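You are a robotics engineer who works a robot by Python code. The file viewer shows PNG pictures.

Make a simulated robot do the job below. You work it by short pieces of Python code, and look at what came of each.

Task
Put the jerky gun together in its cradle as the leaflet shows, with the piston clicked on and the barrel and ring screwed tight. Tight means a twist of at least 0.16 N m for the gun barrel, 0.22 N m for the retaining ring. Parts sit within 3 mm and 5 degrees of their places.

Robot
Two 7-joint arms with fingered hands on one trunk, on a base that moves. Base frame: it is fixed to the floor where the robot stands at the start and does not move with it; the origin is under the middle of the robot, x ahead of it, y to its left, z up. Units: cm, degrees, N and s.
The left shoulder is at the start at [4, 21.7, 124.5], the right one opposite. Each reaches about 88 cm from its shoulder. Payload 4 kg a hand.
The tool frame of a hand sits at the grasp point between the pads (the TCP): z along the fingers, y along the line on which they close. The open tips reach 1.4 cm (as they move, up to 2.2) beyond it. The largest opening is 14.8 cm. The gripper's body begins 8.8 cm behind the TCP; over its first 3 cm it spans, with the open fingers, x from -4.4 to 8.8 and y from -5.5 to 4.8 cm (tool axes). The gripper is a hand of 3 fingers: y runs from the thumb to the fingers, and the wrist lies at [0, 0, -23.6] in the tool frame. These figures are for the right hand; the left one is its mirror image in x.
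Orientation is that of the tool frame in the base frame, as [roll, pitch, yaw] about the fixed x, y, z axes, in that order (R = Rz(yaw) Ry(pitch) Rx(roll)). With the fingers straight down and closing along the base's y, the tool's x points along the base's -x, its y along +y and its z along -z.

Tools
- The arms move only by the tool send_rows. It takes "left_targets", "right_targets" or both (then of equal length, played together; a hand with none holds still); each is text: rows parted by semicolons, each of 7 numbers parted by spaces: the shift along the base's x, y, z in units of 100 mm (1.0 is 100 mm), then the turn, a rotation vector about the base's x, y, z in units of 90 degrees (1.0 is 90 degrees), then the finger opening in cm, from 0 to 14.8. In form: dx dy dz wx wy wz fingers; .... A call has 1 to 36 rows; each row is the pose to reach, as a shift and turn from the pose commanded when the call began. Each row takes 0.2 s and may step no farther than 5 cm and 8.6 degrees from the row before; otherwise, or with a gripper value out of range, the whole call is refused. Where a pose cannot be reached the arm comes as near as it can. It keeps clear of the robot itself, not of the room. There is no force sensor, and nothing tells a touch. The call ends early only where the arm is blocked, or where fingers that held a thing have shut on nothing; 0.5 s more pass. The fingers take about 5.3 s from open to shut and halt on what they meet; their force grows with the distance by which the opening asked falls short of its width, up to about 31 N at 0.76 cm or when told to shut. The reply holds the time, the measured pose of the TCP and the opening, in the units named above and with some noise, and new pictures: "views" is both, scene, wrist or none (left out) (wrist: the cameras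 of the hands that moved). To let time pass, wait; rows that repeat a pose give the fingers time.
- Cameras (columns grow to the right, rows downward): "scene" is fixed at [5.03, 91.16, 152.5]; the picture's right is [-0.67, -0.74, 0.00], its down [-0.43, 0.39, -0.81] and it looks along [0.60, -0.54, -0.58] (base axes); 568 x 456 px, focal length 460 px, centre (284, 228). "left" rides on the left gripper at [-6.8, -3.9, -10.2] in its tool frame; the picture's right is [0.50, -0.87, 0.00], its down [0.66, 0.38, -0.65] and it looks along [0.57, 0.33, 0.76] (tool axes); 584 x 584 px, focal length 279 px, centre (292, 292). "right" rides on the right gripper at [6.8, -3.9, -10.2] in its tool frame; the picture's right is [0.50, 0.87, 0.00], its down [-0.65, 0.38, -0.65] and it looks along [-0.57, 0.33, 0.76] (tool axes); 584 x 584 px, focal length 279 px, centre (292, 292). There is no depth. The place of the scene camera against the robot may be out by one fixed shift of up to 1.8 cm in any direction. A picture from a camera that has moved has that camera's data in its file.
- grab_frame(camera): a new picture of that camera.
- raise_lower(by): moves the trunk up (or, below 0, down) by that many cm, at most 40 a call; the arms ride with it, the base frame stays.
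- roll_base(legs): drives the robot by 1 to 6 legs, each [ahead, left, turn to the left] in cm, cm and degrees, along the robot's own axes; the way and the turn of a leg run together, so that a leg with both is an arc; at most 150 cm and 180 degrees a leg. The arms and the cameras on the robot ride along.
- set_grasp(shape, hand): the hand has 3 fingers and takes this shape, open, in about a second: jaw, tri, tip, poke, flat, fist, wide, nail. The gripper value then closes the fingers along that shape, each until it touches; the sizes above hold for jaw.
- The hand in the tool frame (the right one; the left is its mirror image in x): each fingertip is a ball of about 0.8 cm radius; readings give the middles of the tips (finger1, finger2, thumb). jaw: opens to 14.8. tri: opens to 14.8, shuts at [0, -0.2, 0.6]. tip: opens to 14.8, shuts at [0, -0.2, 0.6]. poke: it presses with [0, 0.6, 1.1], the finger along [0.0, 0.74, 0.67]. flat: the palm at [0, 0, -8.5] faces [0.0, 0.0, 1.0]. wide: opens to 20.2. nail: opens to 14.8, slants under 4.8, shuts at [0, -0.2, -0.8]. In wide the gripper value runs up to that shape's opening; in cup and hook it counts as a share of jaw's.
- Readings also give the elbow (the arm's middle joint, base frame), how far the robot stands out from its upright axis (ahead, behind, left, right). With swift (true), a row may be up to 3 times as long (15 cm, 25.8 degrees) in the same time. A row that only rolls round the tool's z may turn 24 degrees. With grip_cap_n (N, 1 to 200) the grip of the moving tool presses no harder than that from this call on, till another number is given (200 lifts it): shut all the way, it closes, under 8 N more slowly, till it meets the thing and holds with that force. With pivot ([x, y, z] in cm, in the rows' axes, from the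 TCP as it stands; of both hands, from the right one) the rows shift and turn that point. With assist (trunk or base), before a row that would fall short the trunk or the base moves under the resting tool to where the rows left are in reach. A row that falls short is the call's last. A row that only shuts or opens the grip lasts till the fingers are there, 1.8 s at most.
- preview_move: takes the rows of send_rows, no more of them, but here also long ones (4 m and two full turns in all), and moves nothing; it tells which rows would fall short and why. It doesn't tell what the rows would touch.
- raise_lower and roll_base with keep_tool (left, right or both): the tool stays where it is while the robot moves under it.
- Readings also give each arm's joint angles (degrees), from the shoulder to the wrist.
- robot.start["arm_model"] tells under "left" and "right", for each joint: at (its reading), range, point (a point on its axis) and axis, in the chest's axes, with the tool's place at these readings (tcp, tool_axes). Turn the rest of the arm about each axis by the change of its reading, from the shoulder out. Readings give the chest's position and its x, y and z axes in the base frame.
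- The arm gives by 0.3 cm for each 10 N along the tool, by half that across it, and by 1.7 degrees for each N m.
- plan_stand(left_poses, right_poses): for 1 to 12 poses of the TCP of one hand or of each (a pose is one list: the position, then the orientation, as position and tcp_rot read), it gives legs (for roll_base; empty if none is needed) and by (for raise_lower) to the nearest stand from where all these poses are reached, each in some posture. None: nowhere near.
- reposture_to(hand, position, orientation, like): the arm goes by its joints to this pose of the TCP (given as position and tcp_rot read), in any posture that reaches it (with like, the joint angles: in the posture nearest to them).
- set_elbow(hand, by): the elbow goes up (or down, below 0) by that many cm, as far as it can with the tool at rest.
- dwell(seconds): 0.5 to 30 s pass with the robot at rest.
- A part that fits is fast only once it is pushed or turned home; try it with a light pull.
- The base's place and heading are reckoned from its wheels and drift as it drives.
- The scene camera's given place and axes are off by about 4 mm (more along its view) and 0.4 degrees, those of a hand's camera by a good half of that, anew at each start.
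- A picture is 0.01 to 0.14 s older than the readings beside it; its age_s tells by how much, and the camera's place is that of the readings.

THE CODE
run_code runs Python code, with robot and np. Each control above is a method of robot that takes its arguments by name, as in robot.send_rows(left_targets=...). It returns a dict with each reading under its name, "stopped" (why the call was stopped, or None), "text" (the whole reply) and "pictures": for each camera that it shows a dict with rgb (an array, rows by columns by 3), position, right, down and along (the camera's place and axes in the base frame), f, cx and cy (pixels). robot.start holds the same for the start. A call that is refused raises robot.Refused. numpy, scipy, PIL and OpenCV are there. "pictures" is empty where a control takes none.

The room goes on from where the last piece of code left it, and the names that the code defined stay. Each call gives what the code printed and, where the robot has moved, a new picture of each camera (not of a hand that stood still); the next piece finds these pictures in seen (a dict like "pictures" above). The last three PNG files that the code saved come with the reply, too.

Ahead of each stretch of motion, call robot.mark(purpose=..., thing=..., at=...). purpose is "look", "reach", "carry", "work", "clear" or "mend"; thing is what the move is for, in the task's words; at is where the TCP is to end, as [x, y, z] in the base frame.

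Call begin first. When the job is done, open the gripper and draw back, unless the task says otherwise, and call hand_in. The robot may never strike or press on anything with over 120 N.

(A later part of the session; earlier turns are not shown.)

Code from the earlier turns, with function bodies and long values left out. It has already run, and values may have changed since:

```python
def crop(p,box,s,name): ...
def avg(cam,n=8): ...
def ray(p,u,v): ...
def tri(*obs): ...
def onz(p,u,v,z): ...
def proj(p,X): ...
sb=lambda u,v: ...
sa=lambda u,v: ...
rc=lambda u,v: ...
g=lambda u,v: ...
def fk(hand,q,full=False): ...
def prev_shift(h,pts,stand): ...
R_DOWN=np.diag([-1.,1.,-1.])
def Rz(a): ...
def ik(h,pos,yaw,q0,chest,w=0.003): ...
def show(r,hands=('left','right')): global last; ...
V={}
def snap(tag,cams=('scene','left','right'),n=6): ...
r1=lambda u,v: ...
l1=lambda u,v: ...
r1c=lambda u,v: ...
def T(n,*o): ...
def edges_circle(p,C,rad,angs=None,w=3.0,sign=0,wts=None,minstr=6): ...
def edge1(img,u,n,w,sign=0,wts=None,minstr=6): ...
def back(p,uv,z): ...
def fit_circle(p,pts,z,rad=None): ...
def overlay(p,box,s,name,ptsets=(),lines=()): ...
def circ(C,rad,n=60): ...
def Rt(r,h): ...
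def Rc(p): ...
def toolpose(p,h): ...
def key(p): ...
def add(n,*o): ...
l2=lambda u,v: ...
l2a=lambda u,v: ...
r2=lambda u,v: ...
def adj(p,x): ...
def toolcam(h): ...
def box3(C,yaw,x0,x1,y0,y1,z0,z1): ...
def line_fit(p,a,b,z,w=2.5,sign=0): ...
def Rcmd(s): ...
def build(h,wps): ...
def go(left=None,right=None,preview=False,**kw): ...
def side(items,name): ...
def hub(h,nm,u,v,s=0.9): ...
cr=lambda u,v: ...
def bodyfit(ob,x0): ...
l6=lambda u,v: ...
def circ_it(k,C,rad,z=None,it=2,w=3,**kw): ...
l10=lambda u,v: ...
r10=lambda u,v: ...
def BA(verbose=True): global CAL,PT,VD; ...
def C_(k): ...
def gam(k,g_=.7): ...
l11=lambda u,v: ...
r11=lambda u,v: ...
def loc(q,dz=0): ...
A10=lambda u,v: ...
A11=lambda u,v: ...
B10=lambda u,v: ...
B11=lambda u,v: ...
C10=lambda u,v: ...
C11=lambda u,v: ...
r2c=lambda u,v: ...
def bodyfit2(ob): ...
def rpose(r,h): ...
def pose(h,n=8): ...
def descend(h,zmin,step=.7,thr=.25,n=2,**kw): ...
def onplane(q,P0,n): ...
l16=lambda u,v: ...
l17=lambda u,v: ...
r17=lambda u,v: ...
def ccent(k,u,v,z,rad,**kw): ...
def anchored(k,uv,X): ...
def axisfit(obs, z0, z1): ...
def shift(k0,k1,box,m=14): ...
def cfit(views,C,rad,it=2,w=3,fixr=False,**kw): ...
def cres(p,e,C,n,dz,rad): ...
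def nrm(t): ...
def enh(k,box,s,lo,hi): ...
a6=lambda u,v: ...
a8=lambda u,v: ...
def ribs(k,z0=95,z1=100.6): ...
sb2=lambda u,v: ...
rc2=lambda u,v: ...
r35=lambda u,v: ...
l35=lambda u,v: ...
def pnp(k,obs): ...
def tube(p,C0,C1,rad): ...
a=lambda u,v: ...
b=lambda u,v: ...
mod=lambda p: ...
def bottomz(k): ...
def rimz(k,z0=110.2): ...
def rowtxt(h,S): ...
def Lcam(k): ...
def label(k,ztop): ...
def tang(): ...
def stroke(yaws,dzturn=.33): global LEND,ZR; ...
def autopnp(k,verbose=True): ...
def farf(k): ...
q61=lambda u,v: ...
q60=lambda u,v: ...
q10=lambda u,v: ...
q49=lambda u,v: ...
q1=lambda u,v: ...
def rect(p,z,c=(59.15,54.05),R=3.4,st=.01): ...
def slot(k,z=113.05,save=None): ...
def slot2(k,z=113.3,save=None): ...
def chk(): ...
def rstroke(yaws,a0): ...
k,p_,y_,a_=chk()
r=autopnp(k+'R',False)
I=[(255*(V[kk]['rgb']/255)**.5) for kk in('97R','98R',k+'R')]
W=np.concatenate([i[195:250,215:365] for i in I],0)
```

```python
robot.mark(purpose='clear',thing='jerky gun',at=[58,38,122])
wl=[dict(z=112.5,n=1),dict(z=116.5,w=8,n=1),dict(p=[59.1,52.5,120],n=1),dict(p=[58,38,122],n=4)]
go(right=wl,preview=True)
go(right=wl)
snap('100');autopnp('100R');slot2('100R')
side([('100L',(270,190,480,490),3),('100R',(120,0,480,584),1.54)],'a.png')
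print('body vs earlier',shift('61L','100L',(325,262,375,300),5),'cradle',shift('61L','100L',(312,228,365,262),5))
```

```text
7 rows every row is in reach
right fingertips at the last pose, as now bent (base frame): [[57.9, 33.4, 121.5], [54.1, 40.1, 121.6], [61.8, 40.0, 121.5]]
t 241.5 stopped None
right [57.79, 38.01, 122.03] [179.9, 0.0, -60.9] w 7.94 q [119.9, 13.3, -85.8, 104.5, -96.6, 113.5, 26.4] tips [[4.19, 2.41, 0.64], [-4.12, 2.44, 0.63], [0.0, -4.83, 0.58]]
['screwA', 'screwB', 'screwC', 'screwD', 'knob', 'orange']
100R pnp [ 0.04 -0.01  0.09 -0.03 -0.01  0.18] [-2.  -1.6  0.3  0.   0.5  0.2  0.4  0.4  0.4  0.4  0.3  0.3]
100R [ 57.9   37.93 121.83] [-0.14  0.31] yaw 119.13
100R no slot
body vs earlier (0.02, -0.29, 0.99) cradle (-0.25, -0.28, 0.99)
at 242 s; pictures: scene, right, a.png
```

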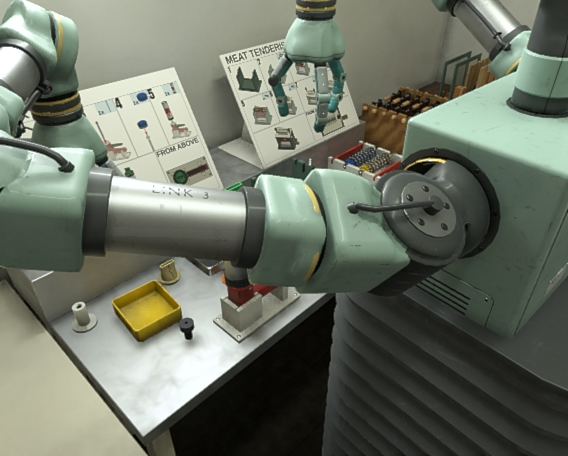

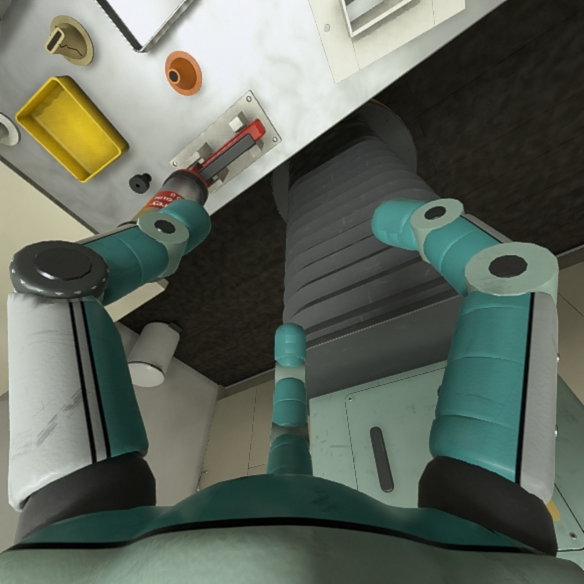

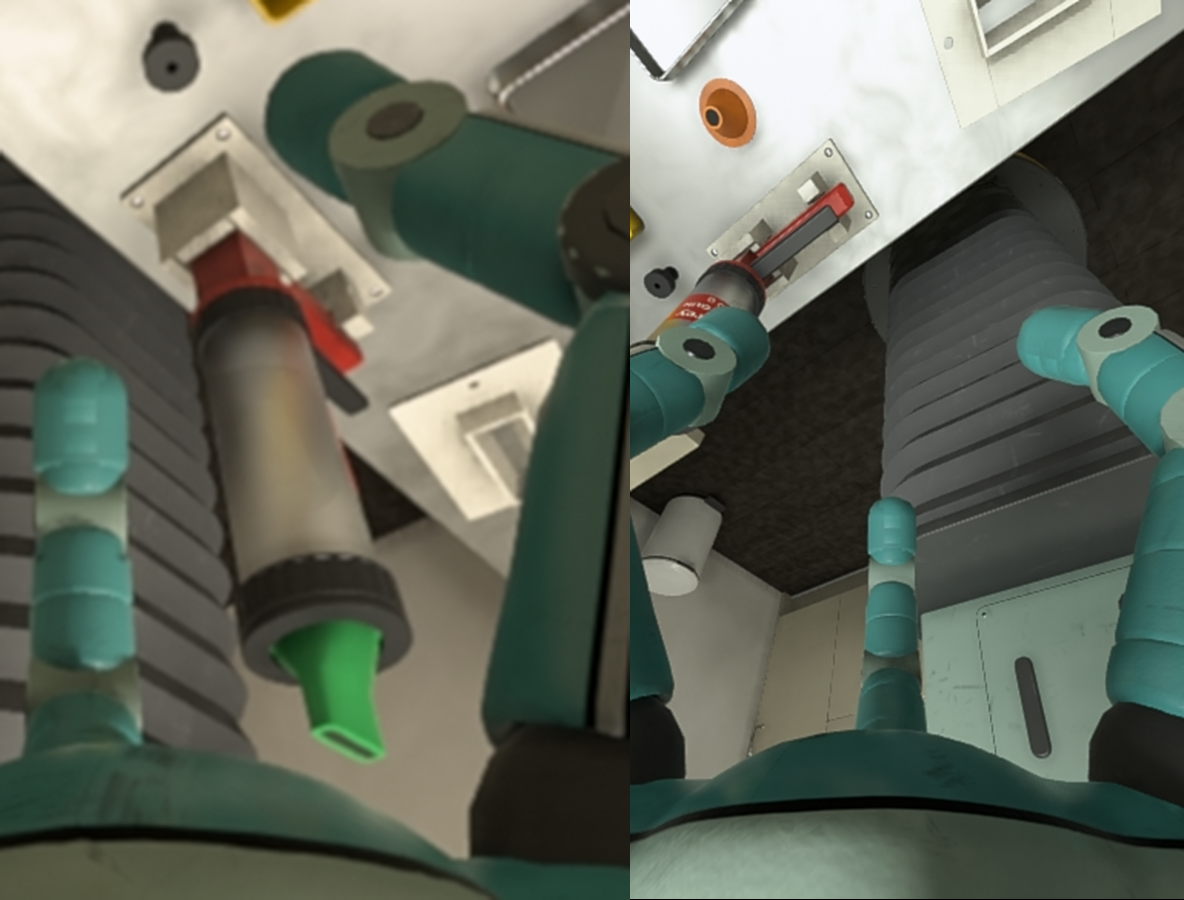

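Request:
hand_in()

```text
Handed in.
```

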